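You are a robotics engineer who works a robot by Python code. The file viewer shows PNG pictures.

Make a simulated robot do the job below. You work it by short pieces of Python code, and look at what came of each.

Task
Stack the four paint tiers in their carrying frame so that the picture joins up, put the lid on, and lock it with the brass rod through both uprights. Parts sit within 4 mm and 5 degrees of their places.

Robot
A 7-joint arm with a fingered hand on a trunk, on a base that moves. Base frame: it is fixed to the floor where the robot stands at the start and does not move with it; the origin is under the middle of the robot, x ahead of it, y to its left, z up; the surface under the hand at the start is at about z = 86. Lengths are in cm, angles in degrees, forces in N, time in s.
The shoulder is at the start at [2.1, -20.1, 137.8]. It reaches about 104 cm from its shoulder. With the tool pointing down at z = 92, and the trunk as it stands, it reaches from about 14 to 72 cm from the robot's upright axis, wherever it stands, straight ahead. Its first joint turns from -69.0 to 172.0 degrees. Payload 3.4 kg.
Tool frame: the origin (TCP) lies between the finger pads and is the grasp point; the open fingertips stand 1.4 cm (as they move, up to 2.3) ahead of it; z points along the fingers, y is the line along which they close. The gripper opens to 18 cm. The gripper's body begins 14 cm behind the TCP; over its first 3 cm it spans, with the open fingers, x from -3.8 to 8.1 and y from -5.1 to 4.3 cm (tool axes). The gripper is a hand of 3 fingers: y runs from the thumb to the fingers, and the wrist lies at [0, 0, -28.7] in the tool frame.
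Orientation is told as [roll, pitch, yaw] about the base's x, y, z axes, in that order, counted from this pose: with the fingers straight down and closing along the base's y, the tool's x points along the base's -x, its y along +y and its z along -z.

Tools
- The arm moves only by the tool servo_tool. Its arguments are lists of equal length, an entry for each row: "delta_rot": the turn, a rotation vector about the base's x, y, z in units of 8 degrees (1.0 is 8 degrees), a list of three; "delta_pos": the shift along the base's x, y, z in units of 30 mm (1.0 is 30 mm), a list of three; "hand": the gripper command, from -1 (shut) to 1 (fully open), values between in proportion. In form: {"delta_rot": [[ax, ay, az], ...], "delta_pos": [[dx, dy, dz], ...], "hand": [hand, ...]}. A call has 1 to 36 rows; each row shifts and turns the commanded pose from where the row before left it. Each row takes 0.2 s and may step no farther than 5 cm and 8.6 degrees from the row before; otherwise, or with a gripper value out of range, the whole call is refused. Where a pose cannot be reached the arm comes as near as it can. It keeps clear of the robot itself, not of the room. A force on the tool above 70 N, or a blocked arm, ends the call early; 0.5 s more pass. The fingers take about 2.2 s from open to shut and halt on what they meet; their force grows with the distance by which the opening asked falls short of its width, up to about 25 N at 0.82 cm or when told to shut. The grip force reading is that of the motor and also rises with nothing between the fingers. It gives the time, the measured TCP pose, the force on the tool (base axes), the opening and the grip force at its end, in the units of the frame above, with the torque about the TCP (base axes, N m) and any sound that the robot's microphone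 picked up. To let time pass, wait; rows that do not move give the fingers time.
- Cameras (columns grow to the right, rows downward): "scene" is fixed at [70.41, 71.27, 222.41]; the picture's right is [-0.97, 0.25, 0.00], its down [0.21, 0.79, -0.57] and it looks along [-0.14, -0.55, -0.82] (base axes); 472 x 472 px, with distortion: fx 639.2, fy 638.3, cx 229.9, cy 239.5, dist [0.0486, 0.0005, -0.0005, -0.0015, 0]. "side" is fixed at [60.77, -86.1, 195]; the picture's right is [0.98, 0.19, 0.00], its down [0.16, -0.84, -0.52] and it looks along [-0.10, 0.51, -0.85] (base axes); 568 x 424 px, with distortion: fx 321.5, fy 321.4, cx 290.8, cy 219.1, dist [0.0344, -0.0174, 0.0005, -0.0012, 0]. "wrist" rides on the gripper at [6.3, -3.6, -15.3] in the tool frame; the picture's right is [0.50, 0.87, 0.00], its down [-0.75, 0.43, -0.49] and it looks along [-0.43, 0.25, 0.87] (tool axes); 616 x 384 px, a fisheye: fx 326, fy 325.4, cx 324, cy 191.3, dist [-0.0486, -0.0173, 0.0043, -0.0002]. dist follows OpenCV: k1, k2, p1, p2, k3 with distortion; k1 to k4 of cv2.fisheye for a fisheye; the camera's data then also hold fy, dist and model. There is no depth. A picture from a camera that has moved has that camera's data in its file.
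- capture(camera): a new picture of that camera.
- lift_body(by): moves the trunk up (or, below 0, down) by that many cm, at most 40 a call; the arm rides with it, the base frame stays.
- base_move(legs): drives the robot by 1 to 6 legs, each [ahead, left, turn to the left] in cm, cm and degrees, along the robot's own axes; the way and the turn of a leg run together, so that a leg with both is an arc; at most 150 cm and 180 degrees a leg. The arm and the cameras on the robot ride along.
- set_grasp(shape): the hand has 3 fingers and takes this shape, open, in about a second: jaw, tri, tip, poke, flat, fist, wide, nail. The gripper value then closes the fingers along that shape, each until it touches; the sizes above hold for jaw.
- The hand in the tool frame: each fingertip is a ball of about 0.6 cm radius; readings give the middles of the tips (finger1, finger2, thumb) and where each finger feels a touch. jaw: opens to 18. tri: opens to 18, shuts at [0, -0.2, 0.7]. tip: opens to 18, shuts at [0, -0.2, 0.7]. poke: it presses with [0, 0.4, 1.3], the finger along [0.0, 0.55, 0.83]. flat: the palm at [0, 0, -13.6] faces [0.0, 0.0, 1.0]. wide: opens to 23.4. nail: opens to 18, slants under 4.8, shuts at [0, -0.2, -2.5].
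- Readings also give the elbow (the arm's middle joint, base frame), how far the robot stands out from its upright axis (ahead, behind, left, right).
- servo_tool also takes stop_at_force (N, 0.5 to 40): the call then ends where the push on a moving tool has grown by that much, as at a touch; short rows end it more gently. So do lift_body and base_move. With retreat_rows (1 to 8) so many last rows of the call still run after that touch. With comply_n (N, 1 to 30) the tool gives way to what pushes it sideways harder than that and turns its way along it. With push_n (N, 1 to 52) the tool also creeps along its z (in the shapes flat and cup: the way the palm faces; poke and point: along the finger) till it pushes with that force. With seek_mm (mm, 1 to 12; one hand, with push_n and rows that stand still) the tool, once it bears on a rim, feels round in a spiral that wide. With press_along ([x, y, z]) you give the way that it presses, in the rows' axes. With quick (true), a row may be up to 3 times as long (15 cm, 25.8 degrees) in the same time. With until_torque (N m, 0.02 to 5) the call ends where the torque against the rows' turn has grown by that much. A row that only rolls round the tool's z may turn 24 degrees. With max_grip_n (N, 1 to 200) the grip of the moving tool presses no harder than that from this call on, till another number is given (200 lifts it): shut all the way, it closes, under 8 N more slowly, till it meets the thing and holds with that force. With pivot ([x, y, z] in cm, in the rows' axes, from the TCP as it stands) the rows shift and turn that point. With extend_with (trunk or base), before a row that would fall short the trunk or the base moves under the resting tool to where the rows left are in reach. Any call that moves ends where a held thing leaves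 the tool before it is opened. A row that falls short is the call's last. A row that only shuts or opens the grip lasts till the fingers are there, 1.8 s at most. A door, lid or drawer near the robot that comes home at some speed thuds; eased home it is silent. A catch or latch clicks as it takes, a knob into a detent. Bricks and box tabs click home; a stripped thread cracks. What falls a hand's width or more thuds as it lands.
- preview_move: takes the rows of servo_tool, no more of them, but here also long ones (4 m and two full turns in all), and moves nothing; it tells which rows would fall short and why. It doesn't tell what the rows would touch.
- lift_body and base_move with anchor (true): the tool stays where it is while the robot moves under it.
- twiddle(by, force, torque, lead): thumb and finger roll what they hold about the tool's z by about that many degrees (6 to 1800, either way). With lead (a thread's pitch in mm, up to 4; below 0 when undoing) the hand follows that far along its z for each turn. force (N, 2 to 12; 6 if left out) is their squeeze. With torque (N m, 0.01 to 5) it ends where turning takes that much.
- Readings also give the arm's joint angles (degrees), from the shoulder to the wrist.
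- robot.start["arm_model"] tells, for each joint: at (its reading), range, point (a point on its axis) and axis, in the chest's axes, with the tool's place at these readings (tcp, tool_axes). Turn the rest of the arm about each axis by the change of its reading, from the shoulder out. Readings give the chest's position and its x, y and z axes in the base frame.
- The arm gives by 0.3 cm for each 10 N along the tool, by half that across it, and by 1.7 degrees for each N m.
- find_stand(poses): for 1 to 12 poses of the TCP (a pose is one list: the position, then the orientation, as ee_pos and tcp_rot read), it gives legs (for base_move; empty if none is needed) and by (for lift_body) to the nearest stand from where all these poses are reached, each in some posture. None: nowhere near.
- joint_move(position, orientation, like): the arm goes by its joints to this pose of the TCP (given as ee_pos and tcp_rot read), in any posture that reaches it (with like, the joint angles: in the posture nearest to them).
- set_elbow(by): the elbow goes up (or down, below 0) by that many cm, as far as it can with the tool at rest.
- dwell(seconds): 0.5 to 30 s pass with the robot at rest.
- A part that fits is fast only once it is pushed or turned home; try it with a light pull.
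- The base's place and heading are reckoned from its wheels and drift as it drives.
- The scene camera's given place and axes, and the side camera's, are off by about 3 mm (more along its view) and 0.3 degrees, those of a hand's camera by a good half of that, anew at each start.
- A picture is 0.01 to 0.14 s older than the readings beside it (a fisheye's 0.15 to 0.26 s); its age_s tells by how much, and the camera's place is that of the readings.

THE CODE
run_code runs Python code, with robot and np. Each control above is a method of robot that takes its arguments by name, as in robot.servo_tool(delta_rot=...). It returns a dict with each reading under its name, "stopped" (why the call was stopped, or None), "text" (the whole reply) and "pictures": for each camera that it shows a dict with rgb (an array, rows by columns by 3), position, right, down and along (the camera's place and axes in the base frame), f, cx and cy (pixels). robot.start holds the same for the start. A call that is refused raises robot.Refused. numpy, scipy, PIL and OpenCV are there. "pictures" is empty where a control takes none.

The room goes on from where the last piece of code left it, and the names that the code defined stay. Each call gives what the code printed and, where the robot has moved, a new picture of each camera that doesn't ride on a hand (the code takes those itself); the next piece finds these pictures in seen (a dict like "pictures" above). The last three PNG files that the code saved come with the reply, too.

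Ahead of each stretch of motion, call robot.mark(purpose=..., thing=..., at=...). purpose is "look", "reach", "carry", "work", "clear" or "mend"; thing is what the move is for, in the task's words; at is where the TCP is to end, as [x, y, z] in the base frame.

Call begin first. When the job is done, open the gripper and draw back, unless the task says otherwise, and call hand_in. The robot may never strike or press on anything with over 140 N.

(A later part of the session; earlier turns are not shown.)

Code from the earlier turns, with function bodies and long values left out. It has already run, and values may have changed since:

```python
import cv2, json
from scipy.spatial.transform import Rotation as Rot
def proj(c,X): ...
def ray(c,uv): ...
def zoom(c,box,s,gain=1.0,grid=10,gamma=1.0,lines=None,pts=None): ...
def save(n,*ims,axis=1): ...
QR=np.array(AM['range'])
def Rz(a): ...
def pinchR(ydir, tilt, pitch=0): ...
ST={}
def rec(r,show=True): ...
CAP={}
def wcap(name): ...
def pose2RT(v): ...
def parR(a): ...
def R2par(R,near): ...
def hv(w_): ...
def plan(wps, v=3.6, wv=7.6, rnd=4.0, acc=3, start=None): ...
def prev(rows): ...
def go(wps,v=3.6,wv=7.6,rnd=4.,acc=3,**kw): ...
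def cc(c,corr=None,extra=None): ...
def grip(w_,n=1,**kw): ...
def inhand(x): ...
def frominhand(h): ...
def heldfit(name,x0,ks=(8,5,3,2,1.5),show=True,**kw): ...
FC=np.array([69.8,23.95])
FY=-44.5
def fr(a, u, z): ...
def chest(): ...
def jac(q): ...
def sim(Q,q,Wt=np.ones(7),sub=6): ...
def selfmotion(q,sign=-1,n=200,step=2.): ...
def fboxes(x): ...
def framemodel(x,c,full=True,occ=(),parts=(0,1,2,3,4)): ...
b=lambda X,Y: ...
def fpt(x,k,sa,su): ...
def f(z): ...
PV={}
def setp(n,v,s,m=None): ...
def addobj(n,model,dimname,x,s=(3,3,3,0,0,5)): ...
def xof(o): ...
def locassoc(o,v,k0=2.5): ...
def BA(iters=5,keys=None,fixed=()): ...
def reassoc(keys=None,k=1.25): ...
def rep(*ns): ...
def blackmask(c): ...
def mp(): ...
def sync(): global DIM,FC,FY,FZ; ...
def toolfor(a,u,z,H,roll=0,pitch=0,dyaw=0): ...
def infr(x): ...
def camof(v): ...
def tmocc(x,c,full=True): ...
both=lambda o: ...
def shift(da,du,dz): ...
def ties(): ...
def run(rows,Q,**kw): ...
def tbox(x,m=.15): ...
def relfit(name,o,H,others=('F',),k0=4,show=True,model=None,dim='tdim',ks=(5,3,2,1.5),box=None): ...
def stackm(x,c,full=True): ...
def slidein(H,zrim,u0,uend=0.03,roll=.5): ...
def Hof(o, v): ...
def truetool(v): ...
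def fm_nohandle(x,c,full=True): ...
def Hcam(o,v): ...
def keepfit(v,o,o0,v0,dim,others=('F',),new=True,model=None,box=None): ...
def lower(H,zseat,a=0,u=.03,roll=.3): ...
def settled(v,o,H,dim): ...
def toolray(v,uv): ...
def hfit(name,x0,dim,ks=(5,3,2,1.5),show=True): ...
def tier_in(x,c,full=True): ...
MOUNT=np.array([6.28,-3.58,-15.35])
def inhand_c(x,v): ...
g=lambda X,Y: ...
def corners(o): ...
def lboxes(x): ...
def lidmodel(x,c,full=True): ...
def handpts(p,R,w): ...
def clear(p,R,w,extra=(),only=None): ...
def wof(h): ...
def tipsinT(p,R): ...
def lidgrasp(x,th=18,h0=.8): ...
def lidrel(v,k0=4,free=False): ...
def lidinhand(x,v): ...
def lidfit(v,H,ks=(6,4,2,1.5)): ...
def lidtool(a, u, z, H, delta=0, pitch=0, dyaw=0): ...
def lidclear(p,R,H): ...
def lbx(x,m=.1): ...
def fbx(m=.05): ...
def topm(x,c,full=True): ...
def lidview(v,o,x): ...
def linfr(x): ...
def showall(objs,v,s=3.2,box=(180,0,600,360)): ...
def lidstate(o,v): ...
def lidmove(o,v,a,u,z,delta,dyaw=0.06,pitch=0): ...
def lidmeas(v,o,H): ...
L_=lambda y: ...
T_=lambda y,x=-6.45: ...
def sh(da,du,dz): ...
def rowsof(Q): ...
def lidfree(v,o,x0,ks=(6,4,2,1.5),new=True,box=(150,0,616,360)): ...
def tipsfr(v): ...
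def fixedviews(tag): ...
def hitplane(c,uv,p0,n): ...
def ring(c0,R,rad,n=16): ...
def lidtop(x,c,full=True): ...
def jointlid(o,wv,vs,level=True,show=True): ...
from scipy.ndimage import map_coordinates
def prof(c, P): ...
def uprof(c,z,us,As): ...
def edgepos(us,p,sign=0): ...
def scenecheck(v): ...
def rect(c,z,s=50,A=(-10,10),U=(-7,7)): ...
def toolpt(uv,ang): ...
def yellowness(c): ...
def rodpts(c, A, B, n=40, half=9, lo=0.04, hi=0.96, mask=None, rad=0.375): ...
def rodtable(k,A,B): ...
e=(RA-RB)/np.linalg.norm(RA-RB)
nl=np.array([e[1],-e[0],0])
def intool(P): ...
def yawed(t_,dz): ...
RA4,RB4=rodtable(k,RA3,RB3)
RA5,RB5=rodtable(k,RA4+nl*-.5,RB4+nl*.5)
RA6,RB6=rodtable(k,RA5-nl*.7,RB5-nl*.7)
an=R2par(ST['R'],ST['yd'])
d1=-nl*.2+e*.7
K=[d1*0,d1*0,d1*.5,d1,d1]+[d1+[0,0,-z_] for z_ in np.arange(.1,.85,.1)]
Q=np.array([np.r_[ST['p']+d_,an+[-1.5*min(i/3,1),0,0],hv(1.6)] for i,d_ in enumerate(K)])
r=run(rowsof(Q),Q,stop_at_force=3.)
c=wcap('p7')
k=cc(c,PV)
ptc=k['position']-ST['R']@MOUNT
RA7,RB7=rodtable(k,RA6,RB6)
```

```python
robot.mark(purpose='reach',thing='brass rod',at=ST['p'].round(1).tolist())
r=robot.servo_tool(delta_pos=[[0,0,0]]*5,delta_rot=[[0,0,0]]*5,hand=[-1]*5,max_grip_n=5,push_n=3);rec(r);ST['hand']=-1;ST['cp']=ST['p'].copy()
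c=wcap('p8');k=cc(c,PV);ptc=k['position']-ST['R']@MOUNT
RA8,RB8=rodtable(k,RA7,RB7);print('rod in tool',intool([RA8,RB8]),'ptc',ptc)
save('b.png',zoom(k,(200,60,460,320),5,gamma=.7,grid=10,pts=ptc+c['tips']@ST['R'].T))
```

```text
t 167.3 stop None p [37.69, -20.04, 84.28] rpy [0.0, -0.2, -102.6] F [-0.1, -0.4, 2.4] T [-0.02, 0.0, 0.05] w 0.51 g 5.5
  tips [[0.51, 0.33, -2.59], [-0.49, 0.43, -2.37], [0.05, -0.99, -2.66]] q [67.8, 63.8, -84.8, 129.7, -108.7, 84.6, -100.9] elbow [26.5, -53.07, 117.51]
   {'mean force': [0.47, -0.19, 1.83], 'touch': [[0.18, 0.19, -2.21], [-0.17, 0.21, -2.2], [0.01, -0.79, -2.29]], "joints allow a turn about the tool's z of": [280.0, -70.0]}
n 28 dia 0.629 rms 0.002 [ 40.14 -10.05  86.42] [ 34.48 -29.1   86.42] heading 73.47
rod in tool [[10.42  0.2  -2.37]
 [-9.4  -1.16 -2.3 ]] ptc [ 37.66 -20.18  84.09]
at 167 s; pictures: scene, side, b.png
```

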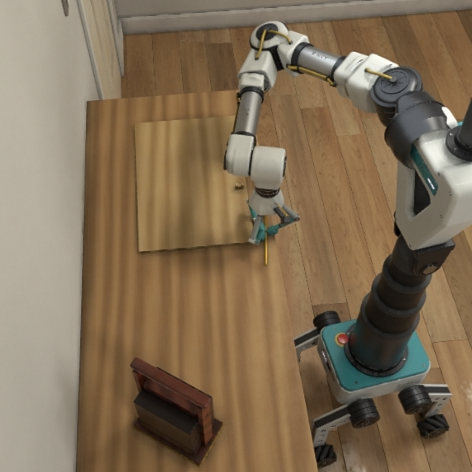

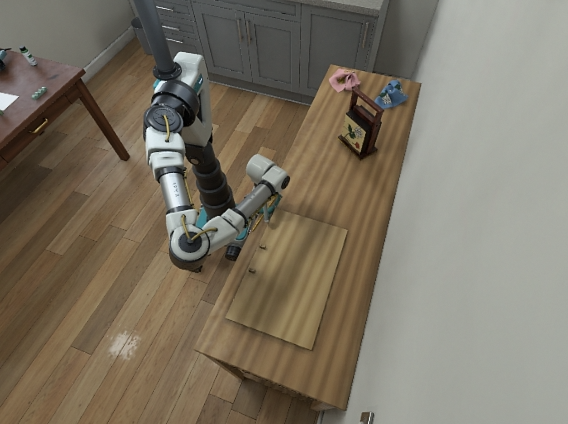

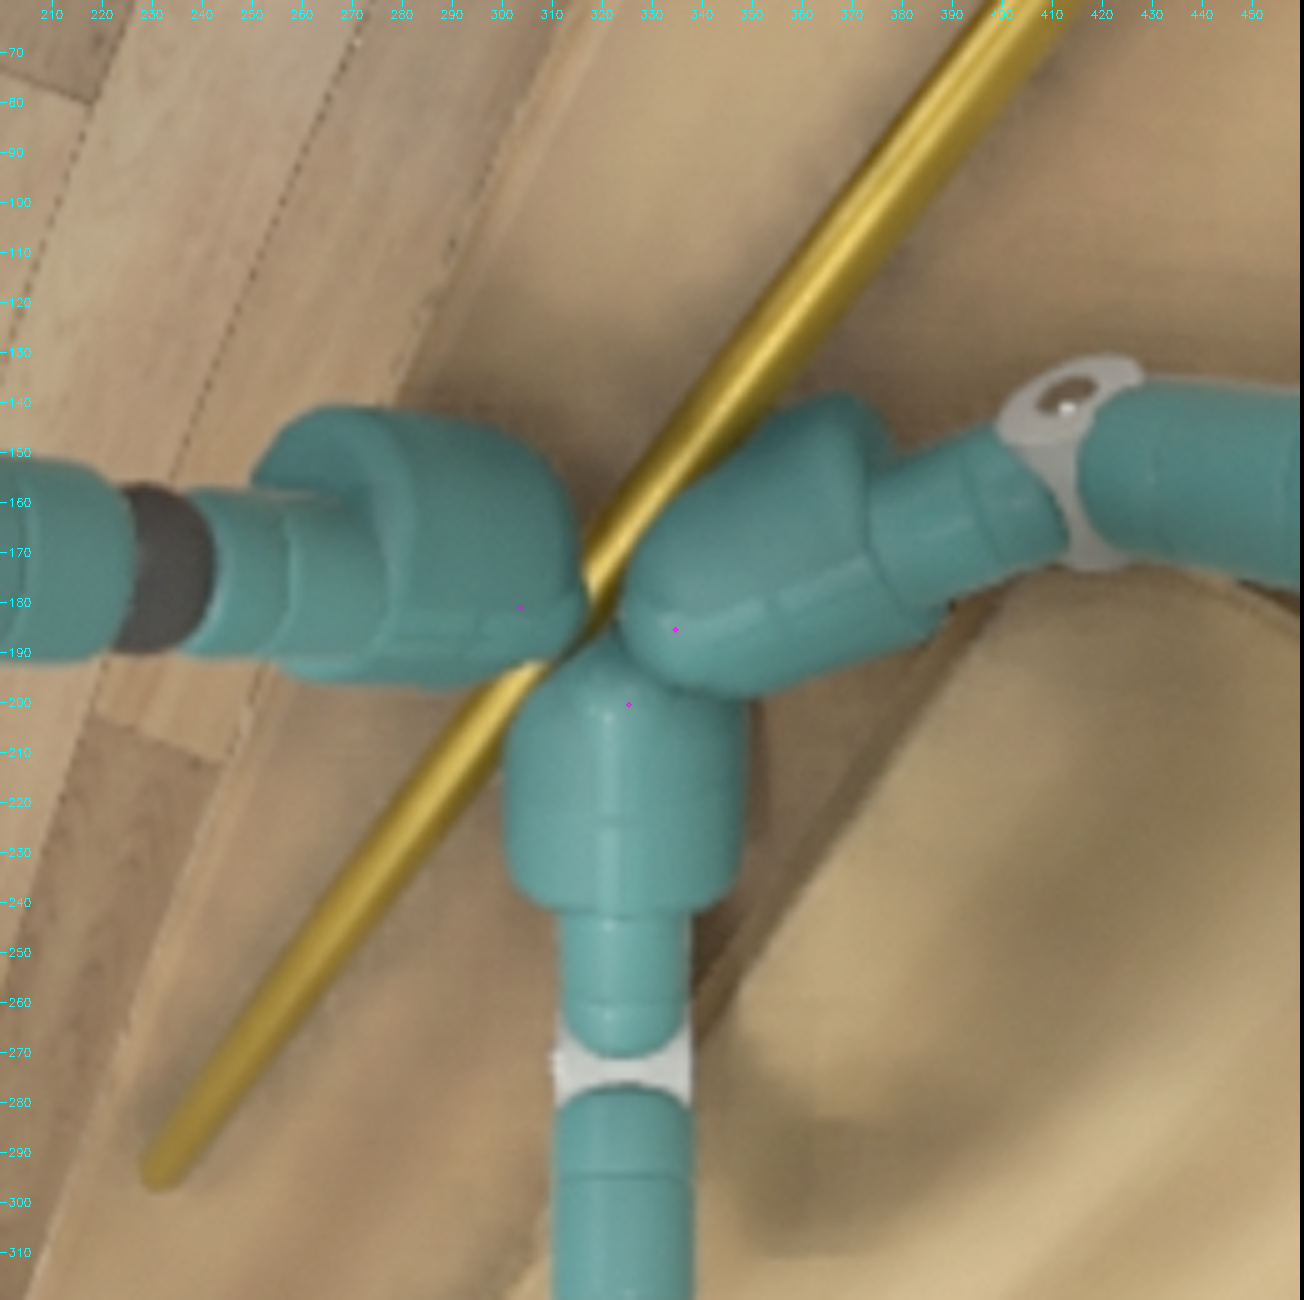

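```python
robot.mark(purpose='carry',thing='brass rod',at=fr(-18.5,0,101).round(1).tolist())
an=R2par(ST['R'],ST['yd'])
Q=np.array([np.r_[ST['p']+[0,0,z_],an,-1] for z_ in(0,.3,.8,.8,.8)]);run(rowsof(Q),Q,max_grip_n=5)
c=wcap('p9');k=cc(c,PV);ptc=k['position']-ST['R']@MOUNT
save('b.png',zoom(CAP['p8'],(200,0,480,320),3,gamma=.7,grid=20),zoom(k,(200,0,480,320),3,gamma=.7,grid=20))
D8=rodpts(cc(CAP['p8'],PV),RA8,RB8);D9=rodpts(k,RA8+[0,0,.8],RB8+[0,0,.8]);print(D8[::5,[0,1,4]].round(2),D9[::5,[0,1,4]].round(2))
```

```text
t 168.3 stop None p [37.64, -20.03, 84.92] rpy [0.0, -0.3, -102.6] F [-0.8, 0.1, -0.6] T [0.0, 0.03, -0.01] w 0.49 g 4.3
  tips [[0.51, 0.33, -2.59], [-0.49, 0.43, -2.37], [0.05, -0.99, -2.66]] q [68.3, 63.9, -84.3, 130.2, -108.0, 85.3, -100.8] elbow [26.69, -53.38, 117.9]
   {'mean force': [0.21, 0.05, -0.76], 'touch': [[0.3, 0.06, -2.25], [-0.29, -0.04, -2.23], [0.05, -0.69, -2.35]], "joints allow a turn about the tool's z of": [280.0, -70.0]}
  err [-0.05  0.01 -0.16] [ 0.   0.  -0.1] meas-cmd [-0.05  0.01 -0.16]
[[444.48  11.     0.66]
 [412.84  51.59   0.66]
 [379.36  95.09   0.65]
 [279.94 227.47   0.62]
 [258.85 256.11   0.59]
 [241.36 280.11   0.53]] [[440.69   9.37   0.6 ]
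 [409.35  51.07   0.63]
 [376.39  95.77   0.63]
 [284.09 224.48   0.6 ]
 [262.93 254.46   0.58]
 [245.4  279.57   0.52]]
at 168 s; pictures: scene, side, b.png
```

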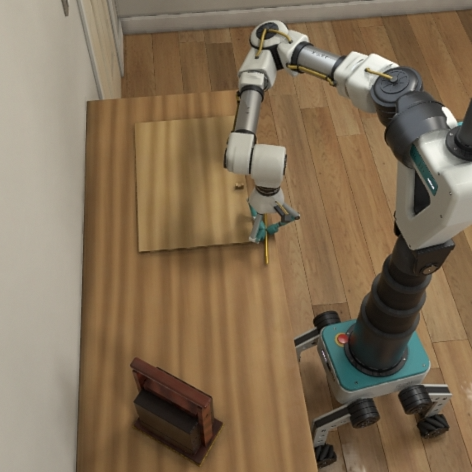

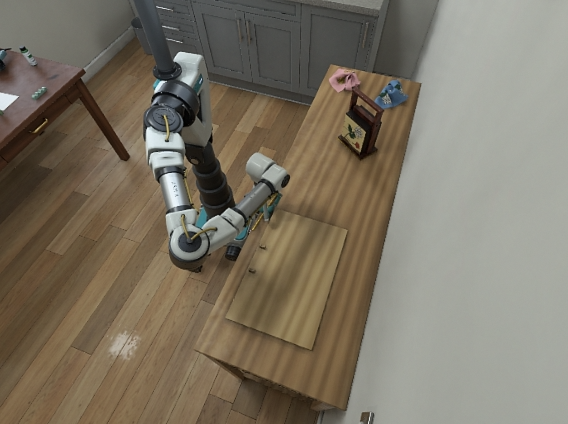

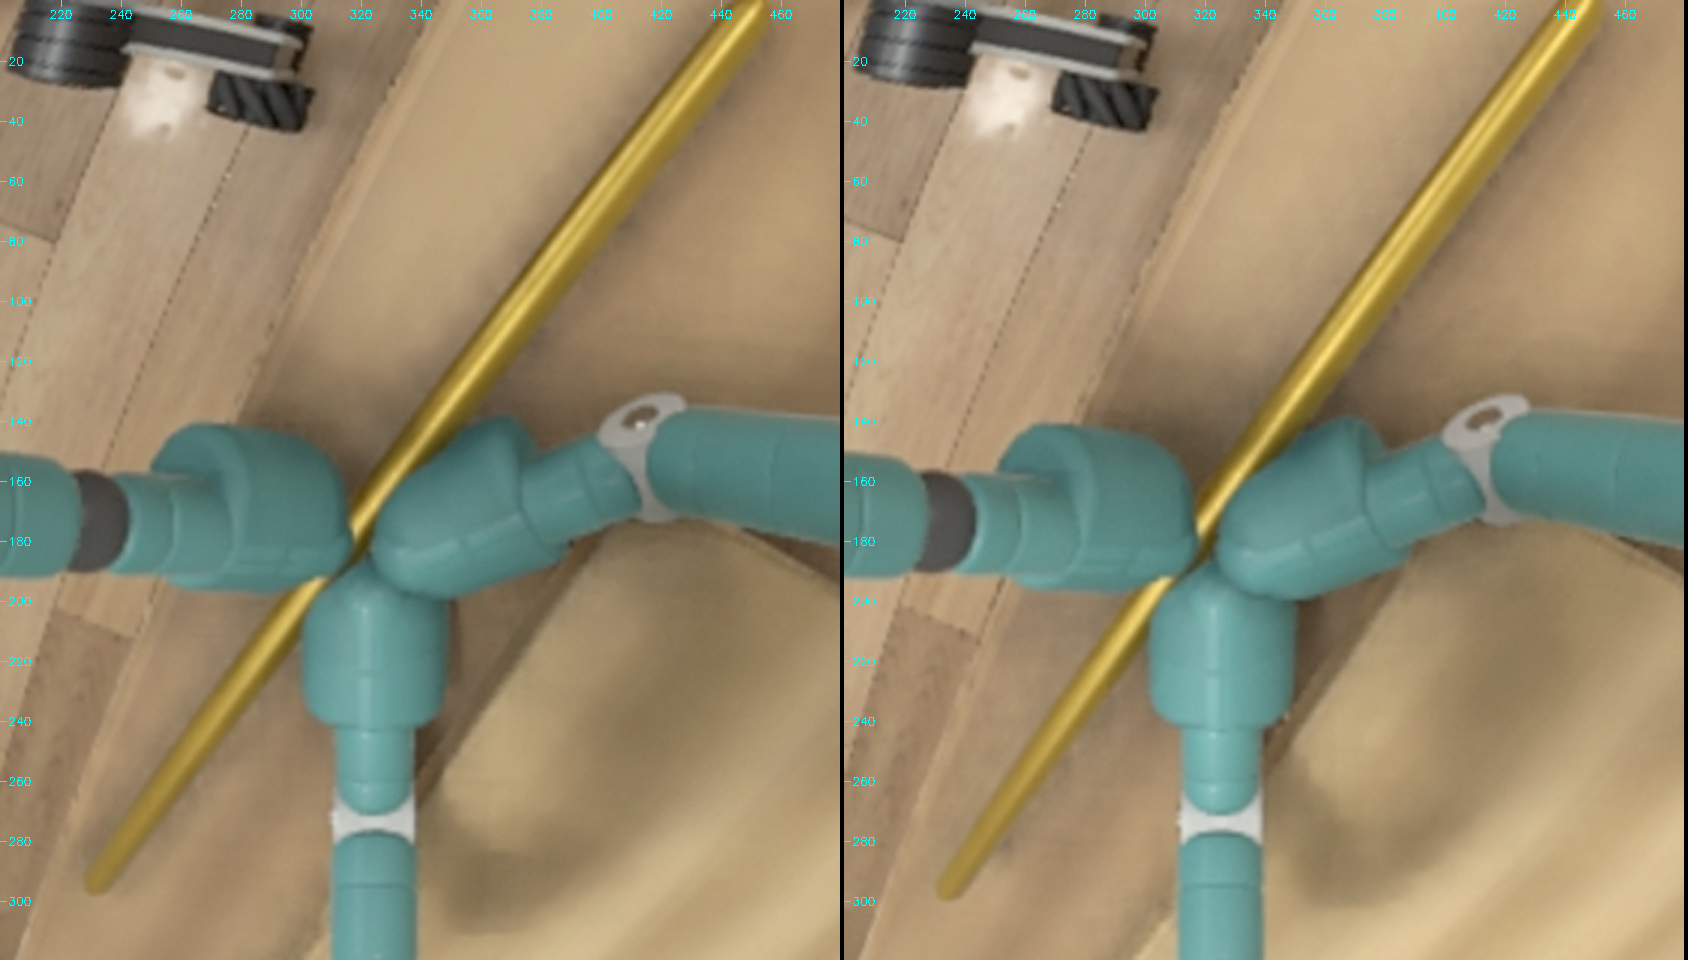

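```python
print(QR.tolist())
print({k_:v for k_,v in ST['r'].items() if k_ in('base','base_pose','stands out','chest') or 'base' in k_ or 'stand' in k_})
for sx,sy in((0,0),(2,14),(2.5,20),(3.5,28)):
    sft=np.array([sx,sy,0.]);p0=ST['p']+[3,0,3.5]
    rows,Q=plan([(fr(-22,-10,100.6)-sft,(395,0,0),None),(fr(-19.5,0,100.6)-sft,(408,0,0),None),(fr(-11.2,0,100.6)-sft,(408,0,0),None)],start=(p0,ST['R']),rnd=[5,.01])
    qs=sim(np.r_[[np.r_[ST['p'],Q[0,3:]]],Q],ST['q']);print(sx,sy,qs[-6].round(0),qs[-1].round(0))
print(robot.find_stand(poses=[list(fr(-19.5,0,100.6))+[0,0,-42],list(fr(-11.2,0,100.6))+[0,0,-42],list(fr(-23,0,100.6))+[0,0,-134.5]])['text'])
```

```text
[[-66.0, 170.0], [-23.0, 147.0], [-147.0, 147.0], [2.0, 144.0], [-164.0, 164.0], [-115.0, 115.0], [-172.0, 172.0]]
{'stands out': [43.1, 27.3, 23.8, 60.8]}
0 0 [  93.  -23.  -81.   34.  -96.   95. -159.] [  95.  -23.  -85.   21.  -93.   94. -172.]
2 14 [  89.   -6.  -80.   72.  -95.   99. -146.] [  90.   -3.  -80.   60.  -96.   98. -165.]
2.5 20 [  89.    3.  -80.   84.  -94.   99. -143.] [  90.    6.  -80.   71.  -95.   98. -164.]
3.5 28 [  88.   15.  -79.   96.  -93.  100. -143.] [  89.   18.  -79.   82.  -94.   99. -164.]
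legs: [[7.5, 15.0, 0.0]]
by: 0.0
at 168 s; pictures: scene, side
```

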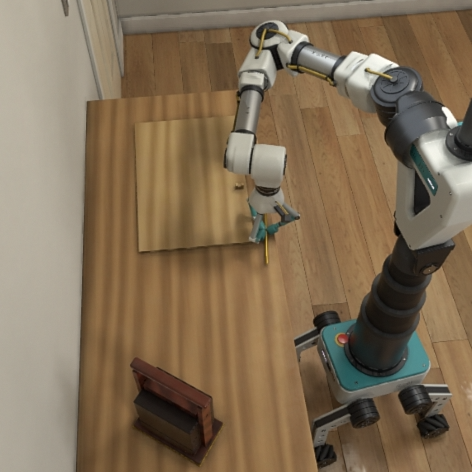

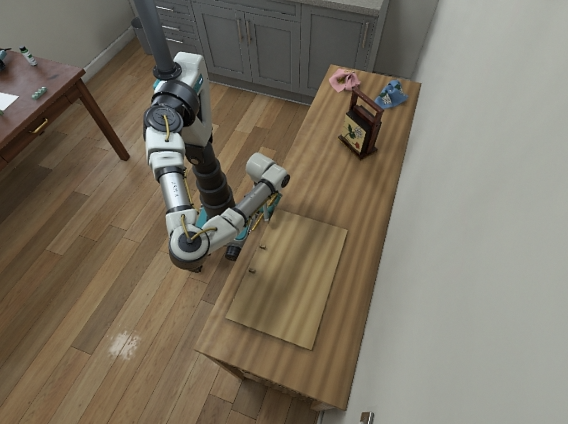

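```python
go([(ST['p']+[0,0,2.2],None,None),(ST['p']+[8,3,4],(350,0,0),None)],v=2.4,rnd=1.6,acc=3,max_grip_n=5)
def rodimg(v,A,B):
    # rod's line and ends in tool coordinates from one wrist picture (z at the pinch assumed)
    c=CAP[v];k=cc(c,PV);Rt=c['tR'];o=k['position']-Rt@MOUNT
    D=rodpts(k,o+Rt@A,o+Rt@B);d=ray(k,D[:,:2])@Rt;n=np.linalg.svd(d)[2][-1];return D,n
def ends(v,A,B):
    c=CAP[v];k=cc(c,PV);Rt=c['tR'];o=k['position']-Rt@MOUNT;im=c['rgb'].astype(float);Y=((im[...,0]+im[...,1])/2-im[...,2])/(im.sum(2)/3+20)
    e_=(B-A)/np.linalg.norm(B-A);ss=np.linspace(-1.5,1.5,121);uv=proj(k,o+(B+ss[:,None]*e_)@Rt.T);y=map_coordinates(Y,[uv[:,1],uv[:,0]],order=1)
    th=(y[:20].mean()+y[-20:].mean())/2;j=np.where(y>th)[0][-1];return np.interp(th,y[j:j+2][::-1],ss[j:j+2][::-1]) if j<120 else np.nan
def rodhand(v,A,B,z0=-2.22):
    for i in range(3):
        D,n=rodimg(v,A,B)
        A=A-np.array([0,1,0])*((A-MOUNT)@n)/n[1];B=B-np.array([0,1,0])*((B-MOUNT)@n)/n[1]
    print(v,'n',len(D),'A',A.round(2),'B',B.round(2),'y at pinch',round(np.interp(0,[B[0],A[0]],[B[1],A[1]]),3),'tip slip',round(ends(v,A,B),2),'width near/far',D[:6,4].mean().round(3),D[-8:-2,4].mean().round(3));return A,B
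HA,HB=np.array([10.42,.2,-2.22]),np.array([-9.4,-1.16,-2.22])
HA,HB=rodhand('p8',HA,HB);HA,HB=rodhand('p9',HA,HB);wcap('p10');HA,HB=rodhand('p10',HA,HB)
save('b.png',zoom(CAP['p9'],(200,0,480,320),3,gamma=.7,grid=20),zoom(CAP['p10'],(200,0,480,320),3,gamma=.7,grid=20))
```

```text
t 170.5 stop None p [45.91, -16.92, 88.97] rpy [0.4, 0.5, -100.1] F [0.5, 0.3, -0.6] T [0.01, 0.0, 0.02] w 0.48 g 4.6
  tips [[0.51, 0.33, -2.59], [-0.49, 0.43, -2.37], [0.05, -0.99, -2.66]] q [73.5, 55.1, -80.2, 118.4, -101.9, 89.9, -107.4] elbow [32.54, -50.32, 118.59]
   {'touch': [[0.27, 0.1, -2.26], [-0.34, 0.03, -2.19], [0.02, -0.76, -2.25]], "joints allow a turn about the tool's z of": [280.0, -60.0]}
  err [0.27 0.11 0.05] [-0.1  0.4  0.5] meas-cmd [ 0.22  0.12 -0.11]
p8 n 28 A [10.42  0.25 -2.22] B [-9.4  -1.13 -2.22] y at pinch -0.48 tip slip 0.27 width near/far 0.662 0.567
p9 n 27 A [10.42  0.06 -2.22] B [-9.4  -0.9  -2.22] y at pinch -0.442 tip slip 0.31 width near/far 0.653 0.56
p10 n 27 A [10.42  0.03 -2.22] B [-9.4  -0.88 -2.22] y at pinch -0.449 tip slip 0.39 width near/far 0.645 0.572
at 171 s; pictures: scene, side, b.png
```

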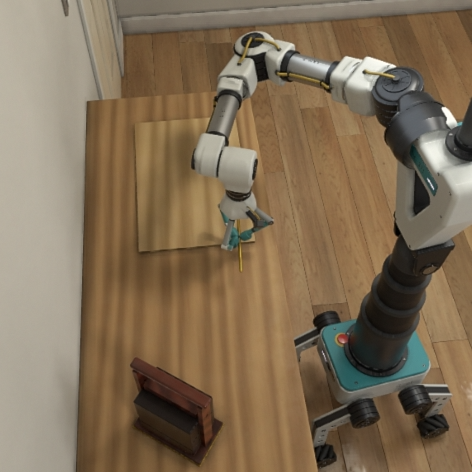

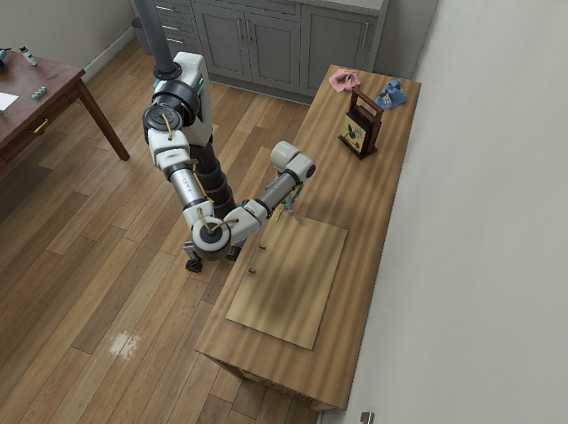

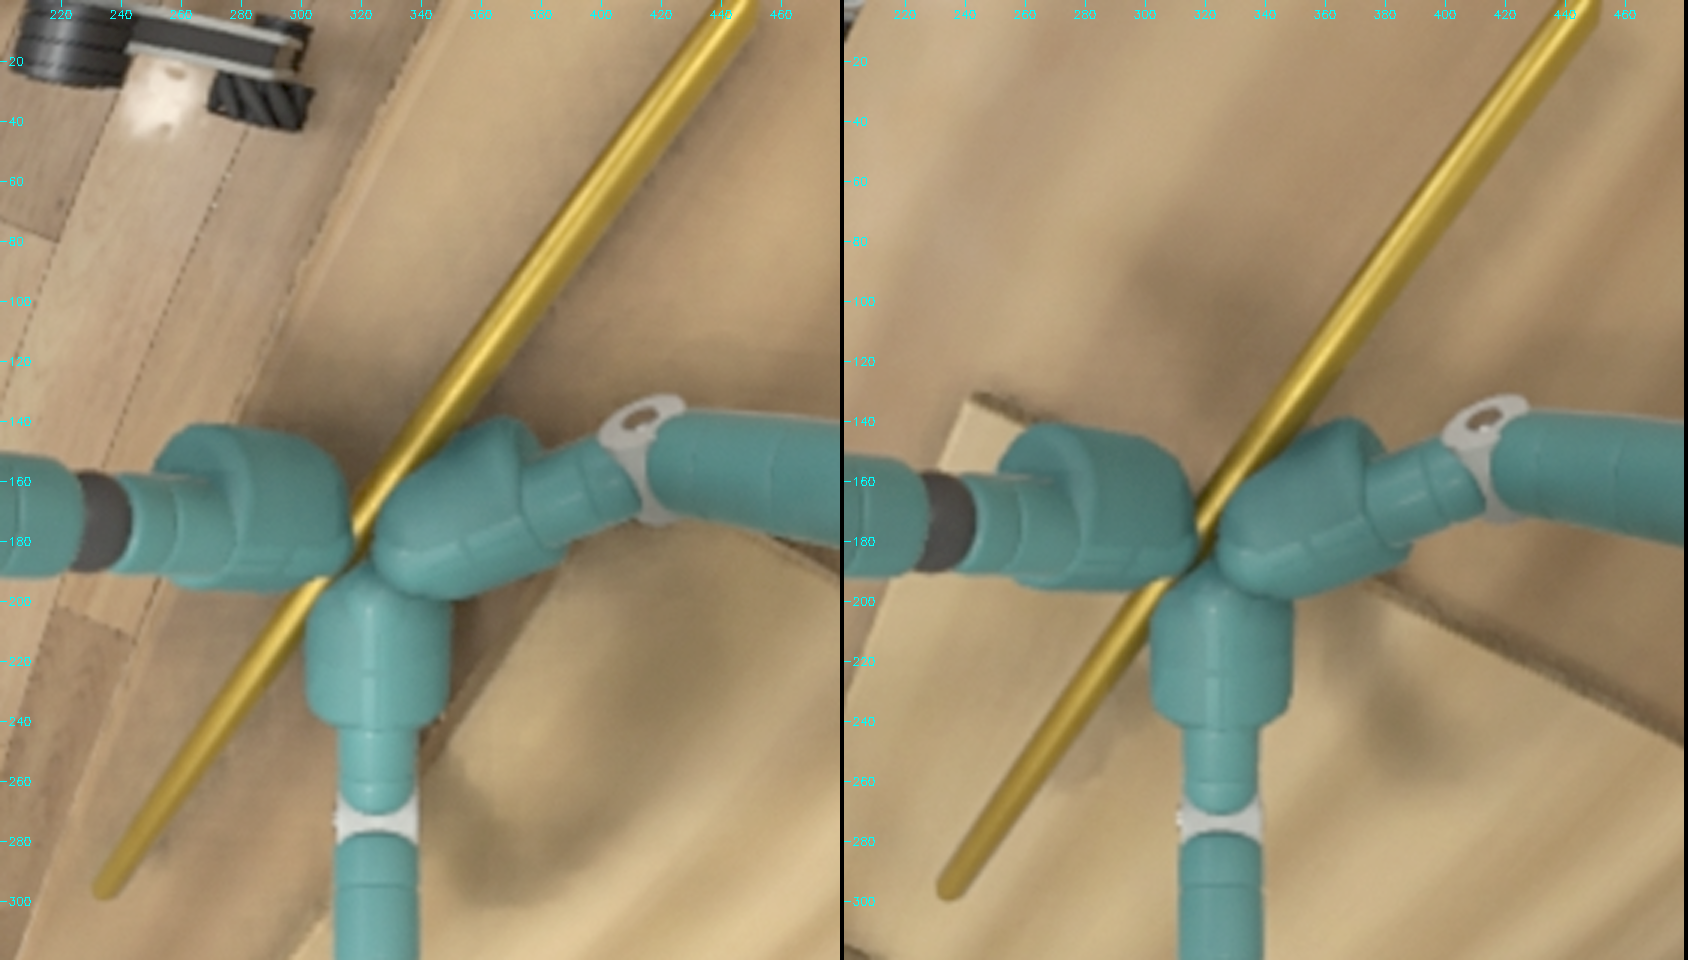

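```python
r=robot.base_move(legs=[[2,22,0]]);rec(r);ST['cp']=ST['p'].copy();ST['yd']=R2par(ST['R'],350)[0]
wcap('p11');HA,HB=rodhand('p11',HA,HB)
def rodtool(a,u,z,A,B,tilt=0,dyaw=0,dpitch=0):
    # hand pose that puts the tip B at frame (a,u,z), rod along +a (dyaw: tip swung to +u; dpitch: tip up)
    ex=(A-B)/np.linalg.norm(A-B);ez=np.array([0,0,1.]);ez=ez-ex*(ex@ez);ez/=np.linalg.norm(ez);M=np.c_[ex,np.cross(ez,ex),ez]
    Rr=pinchR(FY+450+dyaw,0,0);Rr=Rot.from_rotvec(-np.radians(dpitch)*Rr[:,1]).as_matrix()@Rr
    Rr=Rot.from_rotvec(-np.radians(tilt)*Rr[:,0]).as_matrix()@Rr
    Rt=Rr@M.T;return fr(a,u,FZ+z)-Rt@B,R2par(Rt,405)
HB2=HB+(HB-HA)/np.linalg.norm(HB-HA)*.05
p1,a1=rodtool(-10.5,0,15.65,HA,HB2);print(p1,a1,rodtool(-10.5,0,15.65,HA,HB2,10,0,3))
rows,Q=plan([(fr(-22,-11,p1[2]-1),(392,0,0),None),(p1,a1,None)],v=2.8,rnd=6);prev(rows)
for q_ in Q[::2]: print(infr(np.r_[q_[:3]+parR(q_[3:6])@HB,0,0,0])[:3].round(1),clear(q_[:3],parR(q_[3:6]),5).min())
```

```text
t 172.8 stop None p [47.77, 5.68, 88.95] rpy [0.2, 0.3, -99.9] F [0.3, -0.1, -1.5] T [0.0, 0.01, -0.05] w 0.48 g 5.0
  tips [[0.51, 0.33, -2.59], [-0.49, 0.43, -2.37], [0.05, -0.99, -2.66]] q [73.6, 55.0, -80.3, 118.3, -101.9, 90.1, -107.8] elbow [34.26, -27.09, 118.41]
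   {'touch': [[0.22, 0.09, -2.18], [-0.33, -0.03, -2.23], [-0.05, -0.75, -2.28]]}
p11 n 27 A [10.42  0.04 -2.22] B [-9.4  -0.84 -2.22] y at pinch -0.423 tip slip 0.36 width near/far 0.643 0.551
[ 56.01  38.42 100.62] [408.08   0.     0.  ] (array([ 56.36,  38.6 , 100.23]), array([408.04,   9.86,  -3.44]))
17 rows: every row is in reach
fingertips at the last pose, as now bent (base frame): [[56.0, 39.0, 103.1], [56.7, 38.4, 103.1], [55.4, 37.7, 103.2]]
[  1.7 -36.9   3.9] 17.08
[  0.7 -35.4   4.7] 15.81
[ -1.6 -31.6   6.6] 13.21
[ -4.4 -27.2   8.7] 12.17
[ -7.3 -22.6  10.8] 12.51
[-10.3 -17.9  12.9] 10.29
[-12.  -11.8  14.6] 8.28
[-11.4  -5.   15.3] 5.91
[-10.7  -0.8  15.6] 5.94
at 173 s; pictures: scene, side
```

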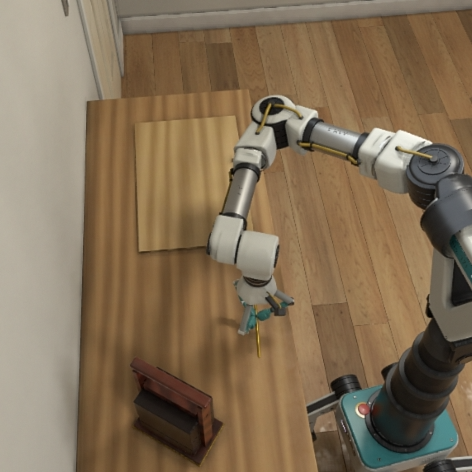

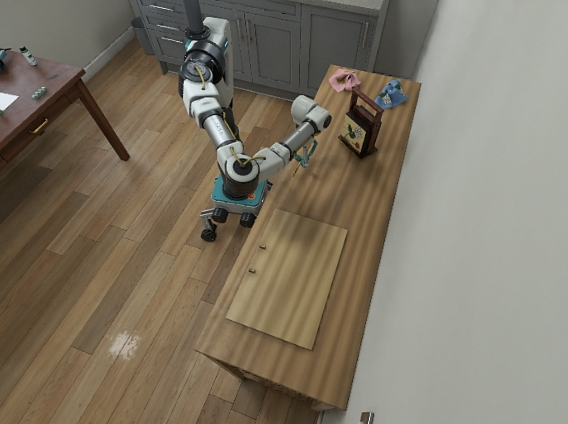

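```python
robot.mark(purpose='carry',thing='brass rod',at=p1.round(1).tolist())
run(rows,Q,max_grip_n=5)
wcap('q0');vq=fixedviews('q0');HA,HB=rodhand('q0',HA,HB)
k=cc(CAP['q0'],PV)
save('b.png',zoom(k,(100,100,420,384),5,gamma=.65,grid=20,pts=np.r_[ring(fr(-7.6,0,FZ+15.65),pose2RT(xof('F'))[0],.43)],lines=[(fr(-7.6,s_*1.395,FZ+1),fr(-7.6,s_*1.395,FZ+22.4)) for s_ in(-1,1)]))
save('c.png',zoom(cc(CAP['Sq0'],PV),(120,330,330,472),6,gamma=.7,grid=20),zoom(cc(CAP['Dq0'],PV),(300,70,400,170),7,gamma=.7))
```

```text
t 176.8 stop None p [56.07, 38.28, 100.61] rpy [0.3, -0.1, -41.7] F [0.0, -0.1, -0.9] T [-0.01, 0.02, -0.03] w 0.45 g 4.9
  tips [[0.51, 0.33, -2.59], [-0.49, 0.43, -2.37], [0.05, -0.99, -2.66]] q [88.9, 3.1, -79.8, 77.6, -95.4, 98.9, -154.6] elbow [48.86, 3.58, 124.45]
   {'touch': [[0.18, 0.15, -2.25], [-0.26, 0.07, -2.04], [0.03, -0.7, -2.37]], "joints allow a turn about the tool's z of": [330.0, -10.0]}
  err [ 0.06 -0.14 -0.01] [ 0.22  0.3  -0.1 ] meas-cmd [ 0.06 -0.14 -0.01]
q0 n 27 A [10.42  0.03 -2.22] B [-9.4  -0.81 -2.22] y at pinch -0.412 tip slip 0.38 width near/far 0.657 0.506
at 177 s; pictures: scene, side, b.png, c.png
```

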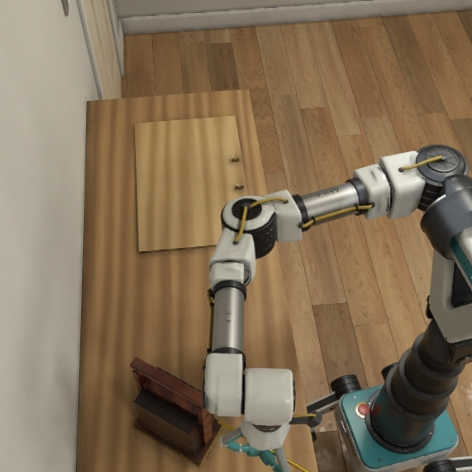

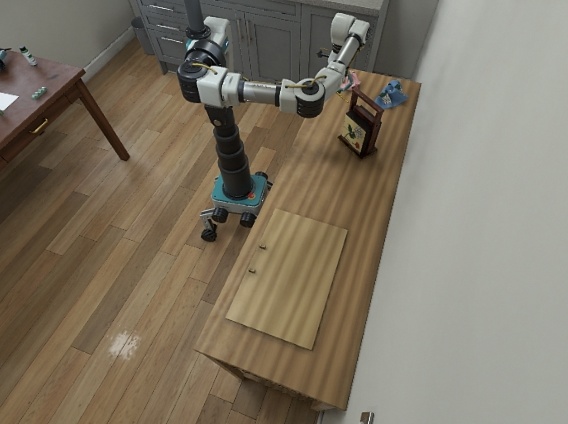

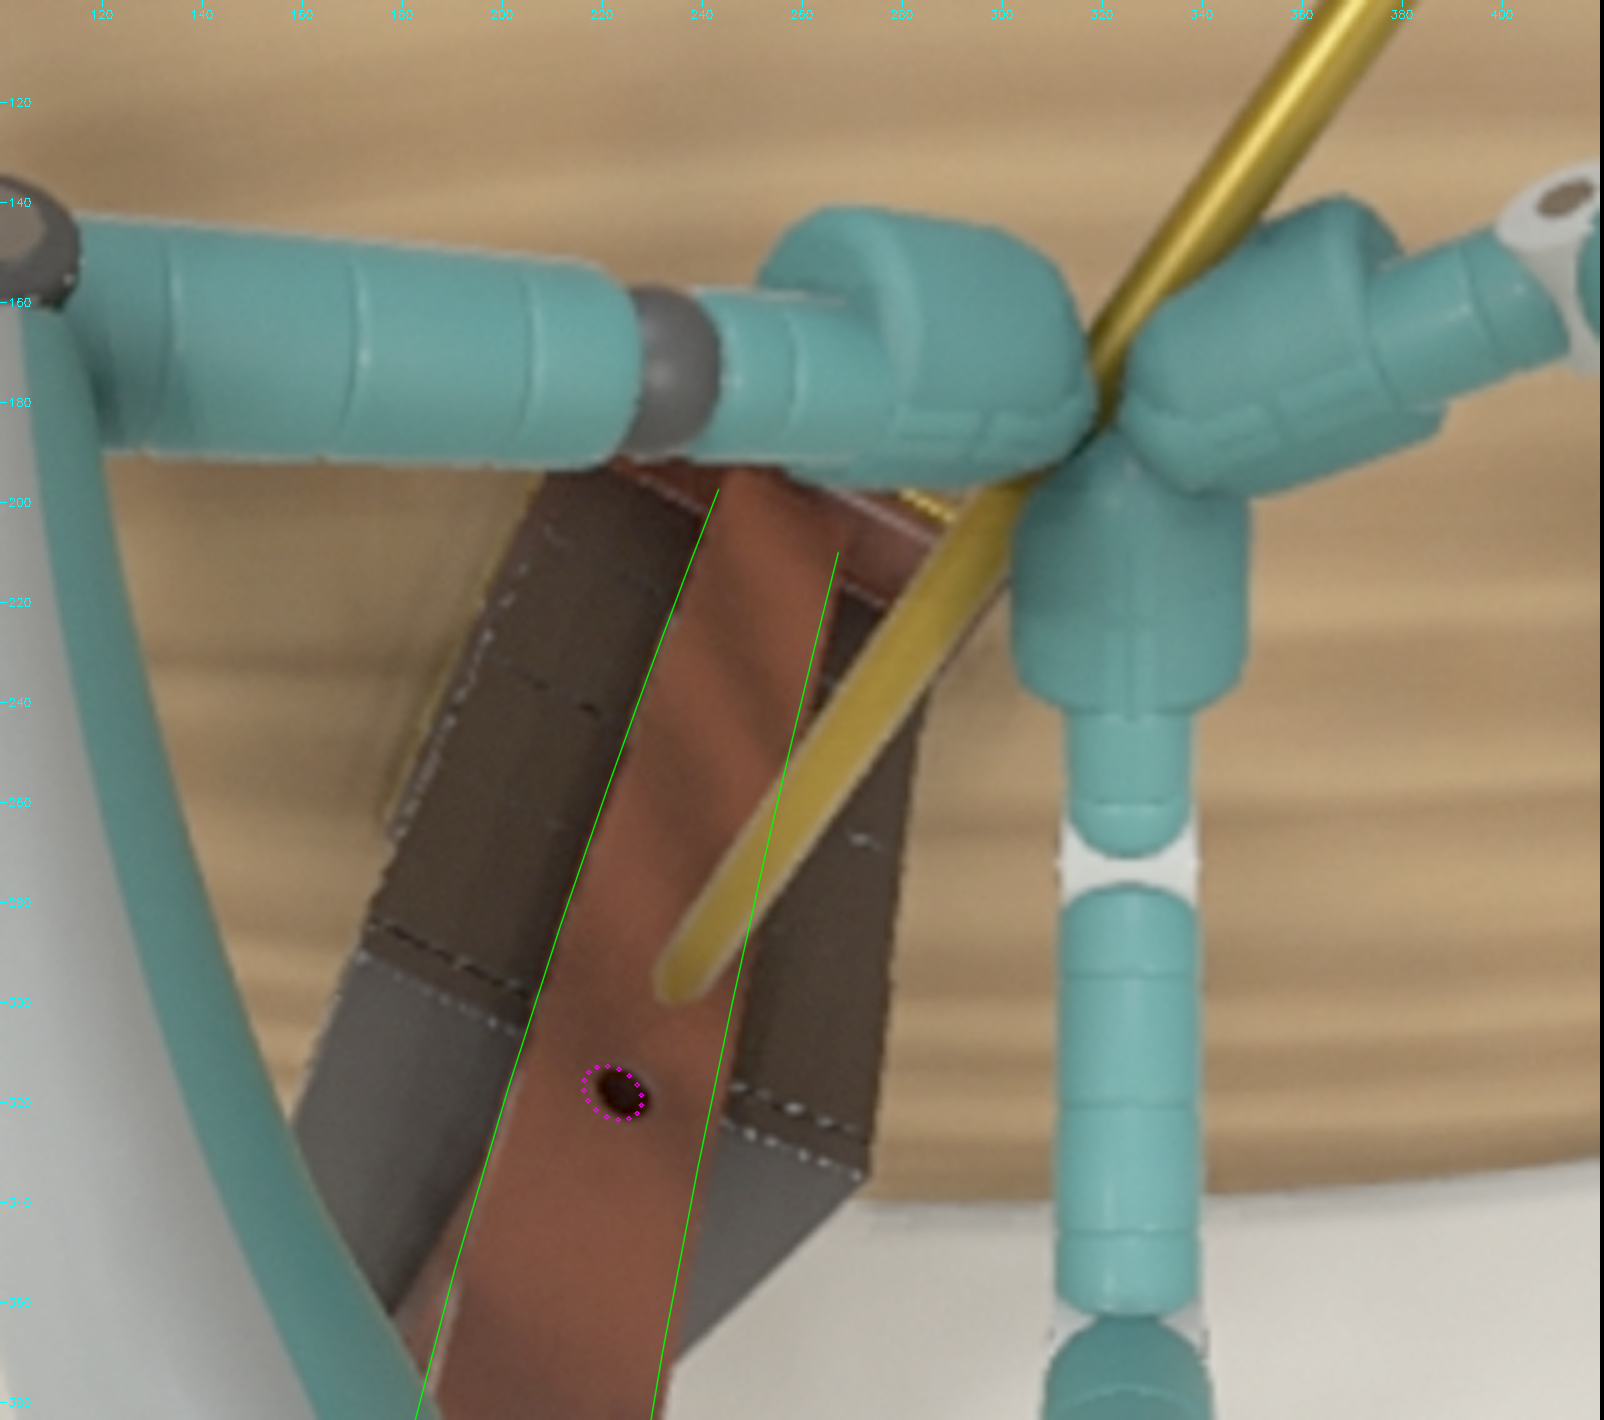

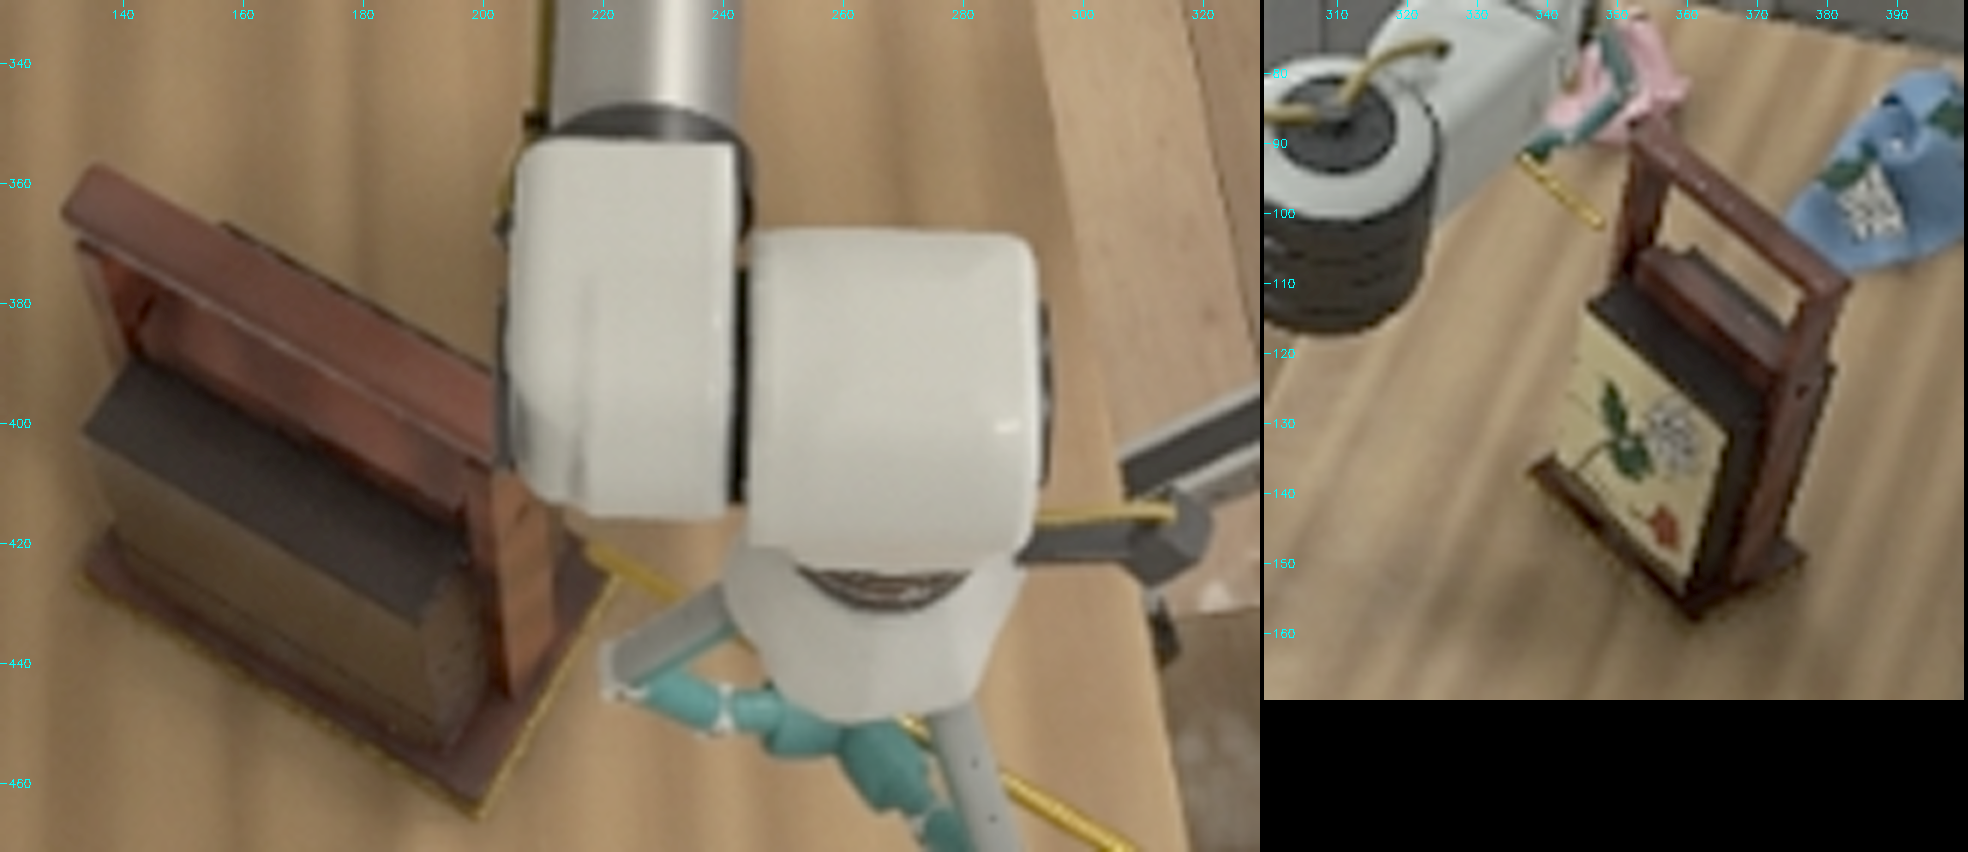

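```python
def blob(c,uv0,h=8,dark=True):
    x0,y0=np.round(uv0).astype(int);im=cv2.resize(c['rgb'][y0-h:y0+h+1,x0-h:x0+h+1].astype(np.float32),None,fx=8,fy=8,interpolation=cv2.INTER_CUBIC).sum(2)
    th=(np.median(np.r_[im[0],im[-1],im[:,0],im[:,-1]])+np.percentile(im,3))/2;m=im<th;yy,xx=np.nonzero(m)
    return np.array([x0-h+(xx.mean()+.5)/8-.5,y0-h+(yy.mean()+.5)/8-.5]),np.sqrt(m.sum()/64/np.pi)
def tofr(P): 
    P=np.atleast_2d(P);return np.c_[(P[:,:2]-FC)@Rz(FY)[:2,:2],P[:,2]-FZ]
def onplane_a(k,uv,a):
    d=ray(k,uv);o=tofr(k['position'])[0];df=np.c_[d[:,:2]@Rz(FY)[:2,:2],d[:,2]];return o+df*((a-o[0])/df[:,:1])
def endmodel(x,c,full=True):
    # straight edges seen from the left end, in frame coords; x = [lid u, lid z]
    E=[((-7.6,1.395,2),(-7.6,1.395,21.5)),((-6.68,-1.395,2),(-6.68,-1.395,13.5)),((-8.235,-4.955,0),(8.235,-4.955,0)),((-8.235,-4.955,-1.2),(-8.235,4.955,-1.2))]
    return E
hp,hr=blob(CAP['q0'],(224,318.5));print('hole px',hp,hr)
k=cc(CAP['q0'],PV);print('cam',tofr(k['position']),'hole on a=-7.6',onplane_a(k,hp,-7.6))
def edgeline(k,P0,P1,w=.45,dirn=(0,1,0),n=21):
    out=[]
    for s0,s1 in((0,.33),(.33,.66),(.66,1)):
        us=np.linspace(-w,w,61);P=np.array([[fr(*(np.array(P0)+(np.array(P1)-P0)*s+np.array(dirn)*u+[0,0,FZ])) for s in np.linspace(s0,s1,n)] for u in us]);out.append(edgepos(us,prof(k,P)))
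    return out
print('upright far hi',edgeline(k,(-7.6,1.395,14.5),(-7.6,1.395,19.5)),'near hi',edgeline(k,(-7.6,-1.395,15.),(-7.6,-1.395,19.5)))
print('upright far lo',edgeline(k,(-7.6,1.395,1.5),(-7.6,1.395,6)),'near lo',edgeline(k,(-7.6,-1.395,2),(-7.6,-1.395,13)))
print('stack far edge',edgeline(k,(-6.39,4.22,8),(-6.39,4.22,14.5)),'lid far top',edgeline(k,(-6,4.19,14.62),(0,4.19,14.62)),'lid near top',edgeline(k,(-6,-4.19,14.62),(-1,-4.19,14.62)))
print('lid left top edge z',edgeline(k,(-6.37,-3.9,14.62),(-6.37,-1.7,14.62),.4,(0,0,1)),edgeline(k,(-6.37,2.,14.62),(-6.37,3.9,14.62),.4,(0,0,1)))
save('b.png',zoom(k,(150,255,290,384),11,gamma=.55,grid=10))
```

```text
hole px [224.07 318.26] 5.106519627614558
cam [[-25.88  -3.68  28.59]] hole on a=-7.6 [[-7.6   0.14 15.6 ]]
upright far hi [0.16, 0.16, 0.26] near hi [0.02, 0.01, 0.01]
upright far lo [0.16, 0.17, 0.18] near lo [0.04, 0.0, 0.07]
stack far edge [0.11, 0.19, 0.2] lid far top [0.15, 0.16, 0.17] lid near top [0.19, 0.16, 0.2]
lid left top edge z [-0.23, -0.21, -0.19] [-0.22, -0.21, -0.21]
at 177 s; pictures: b.png
```

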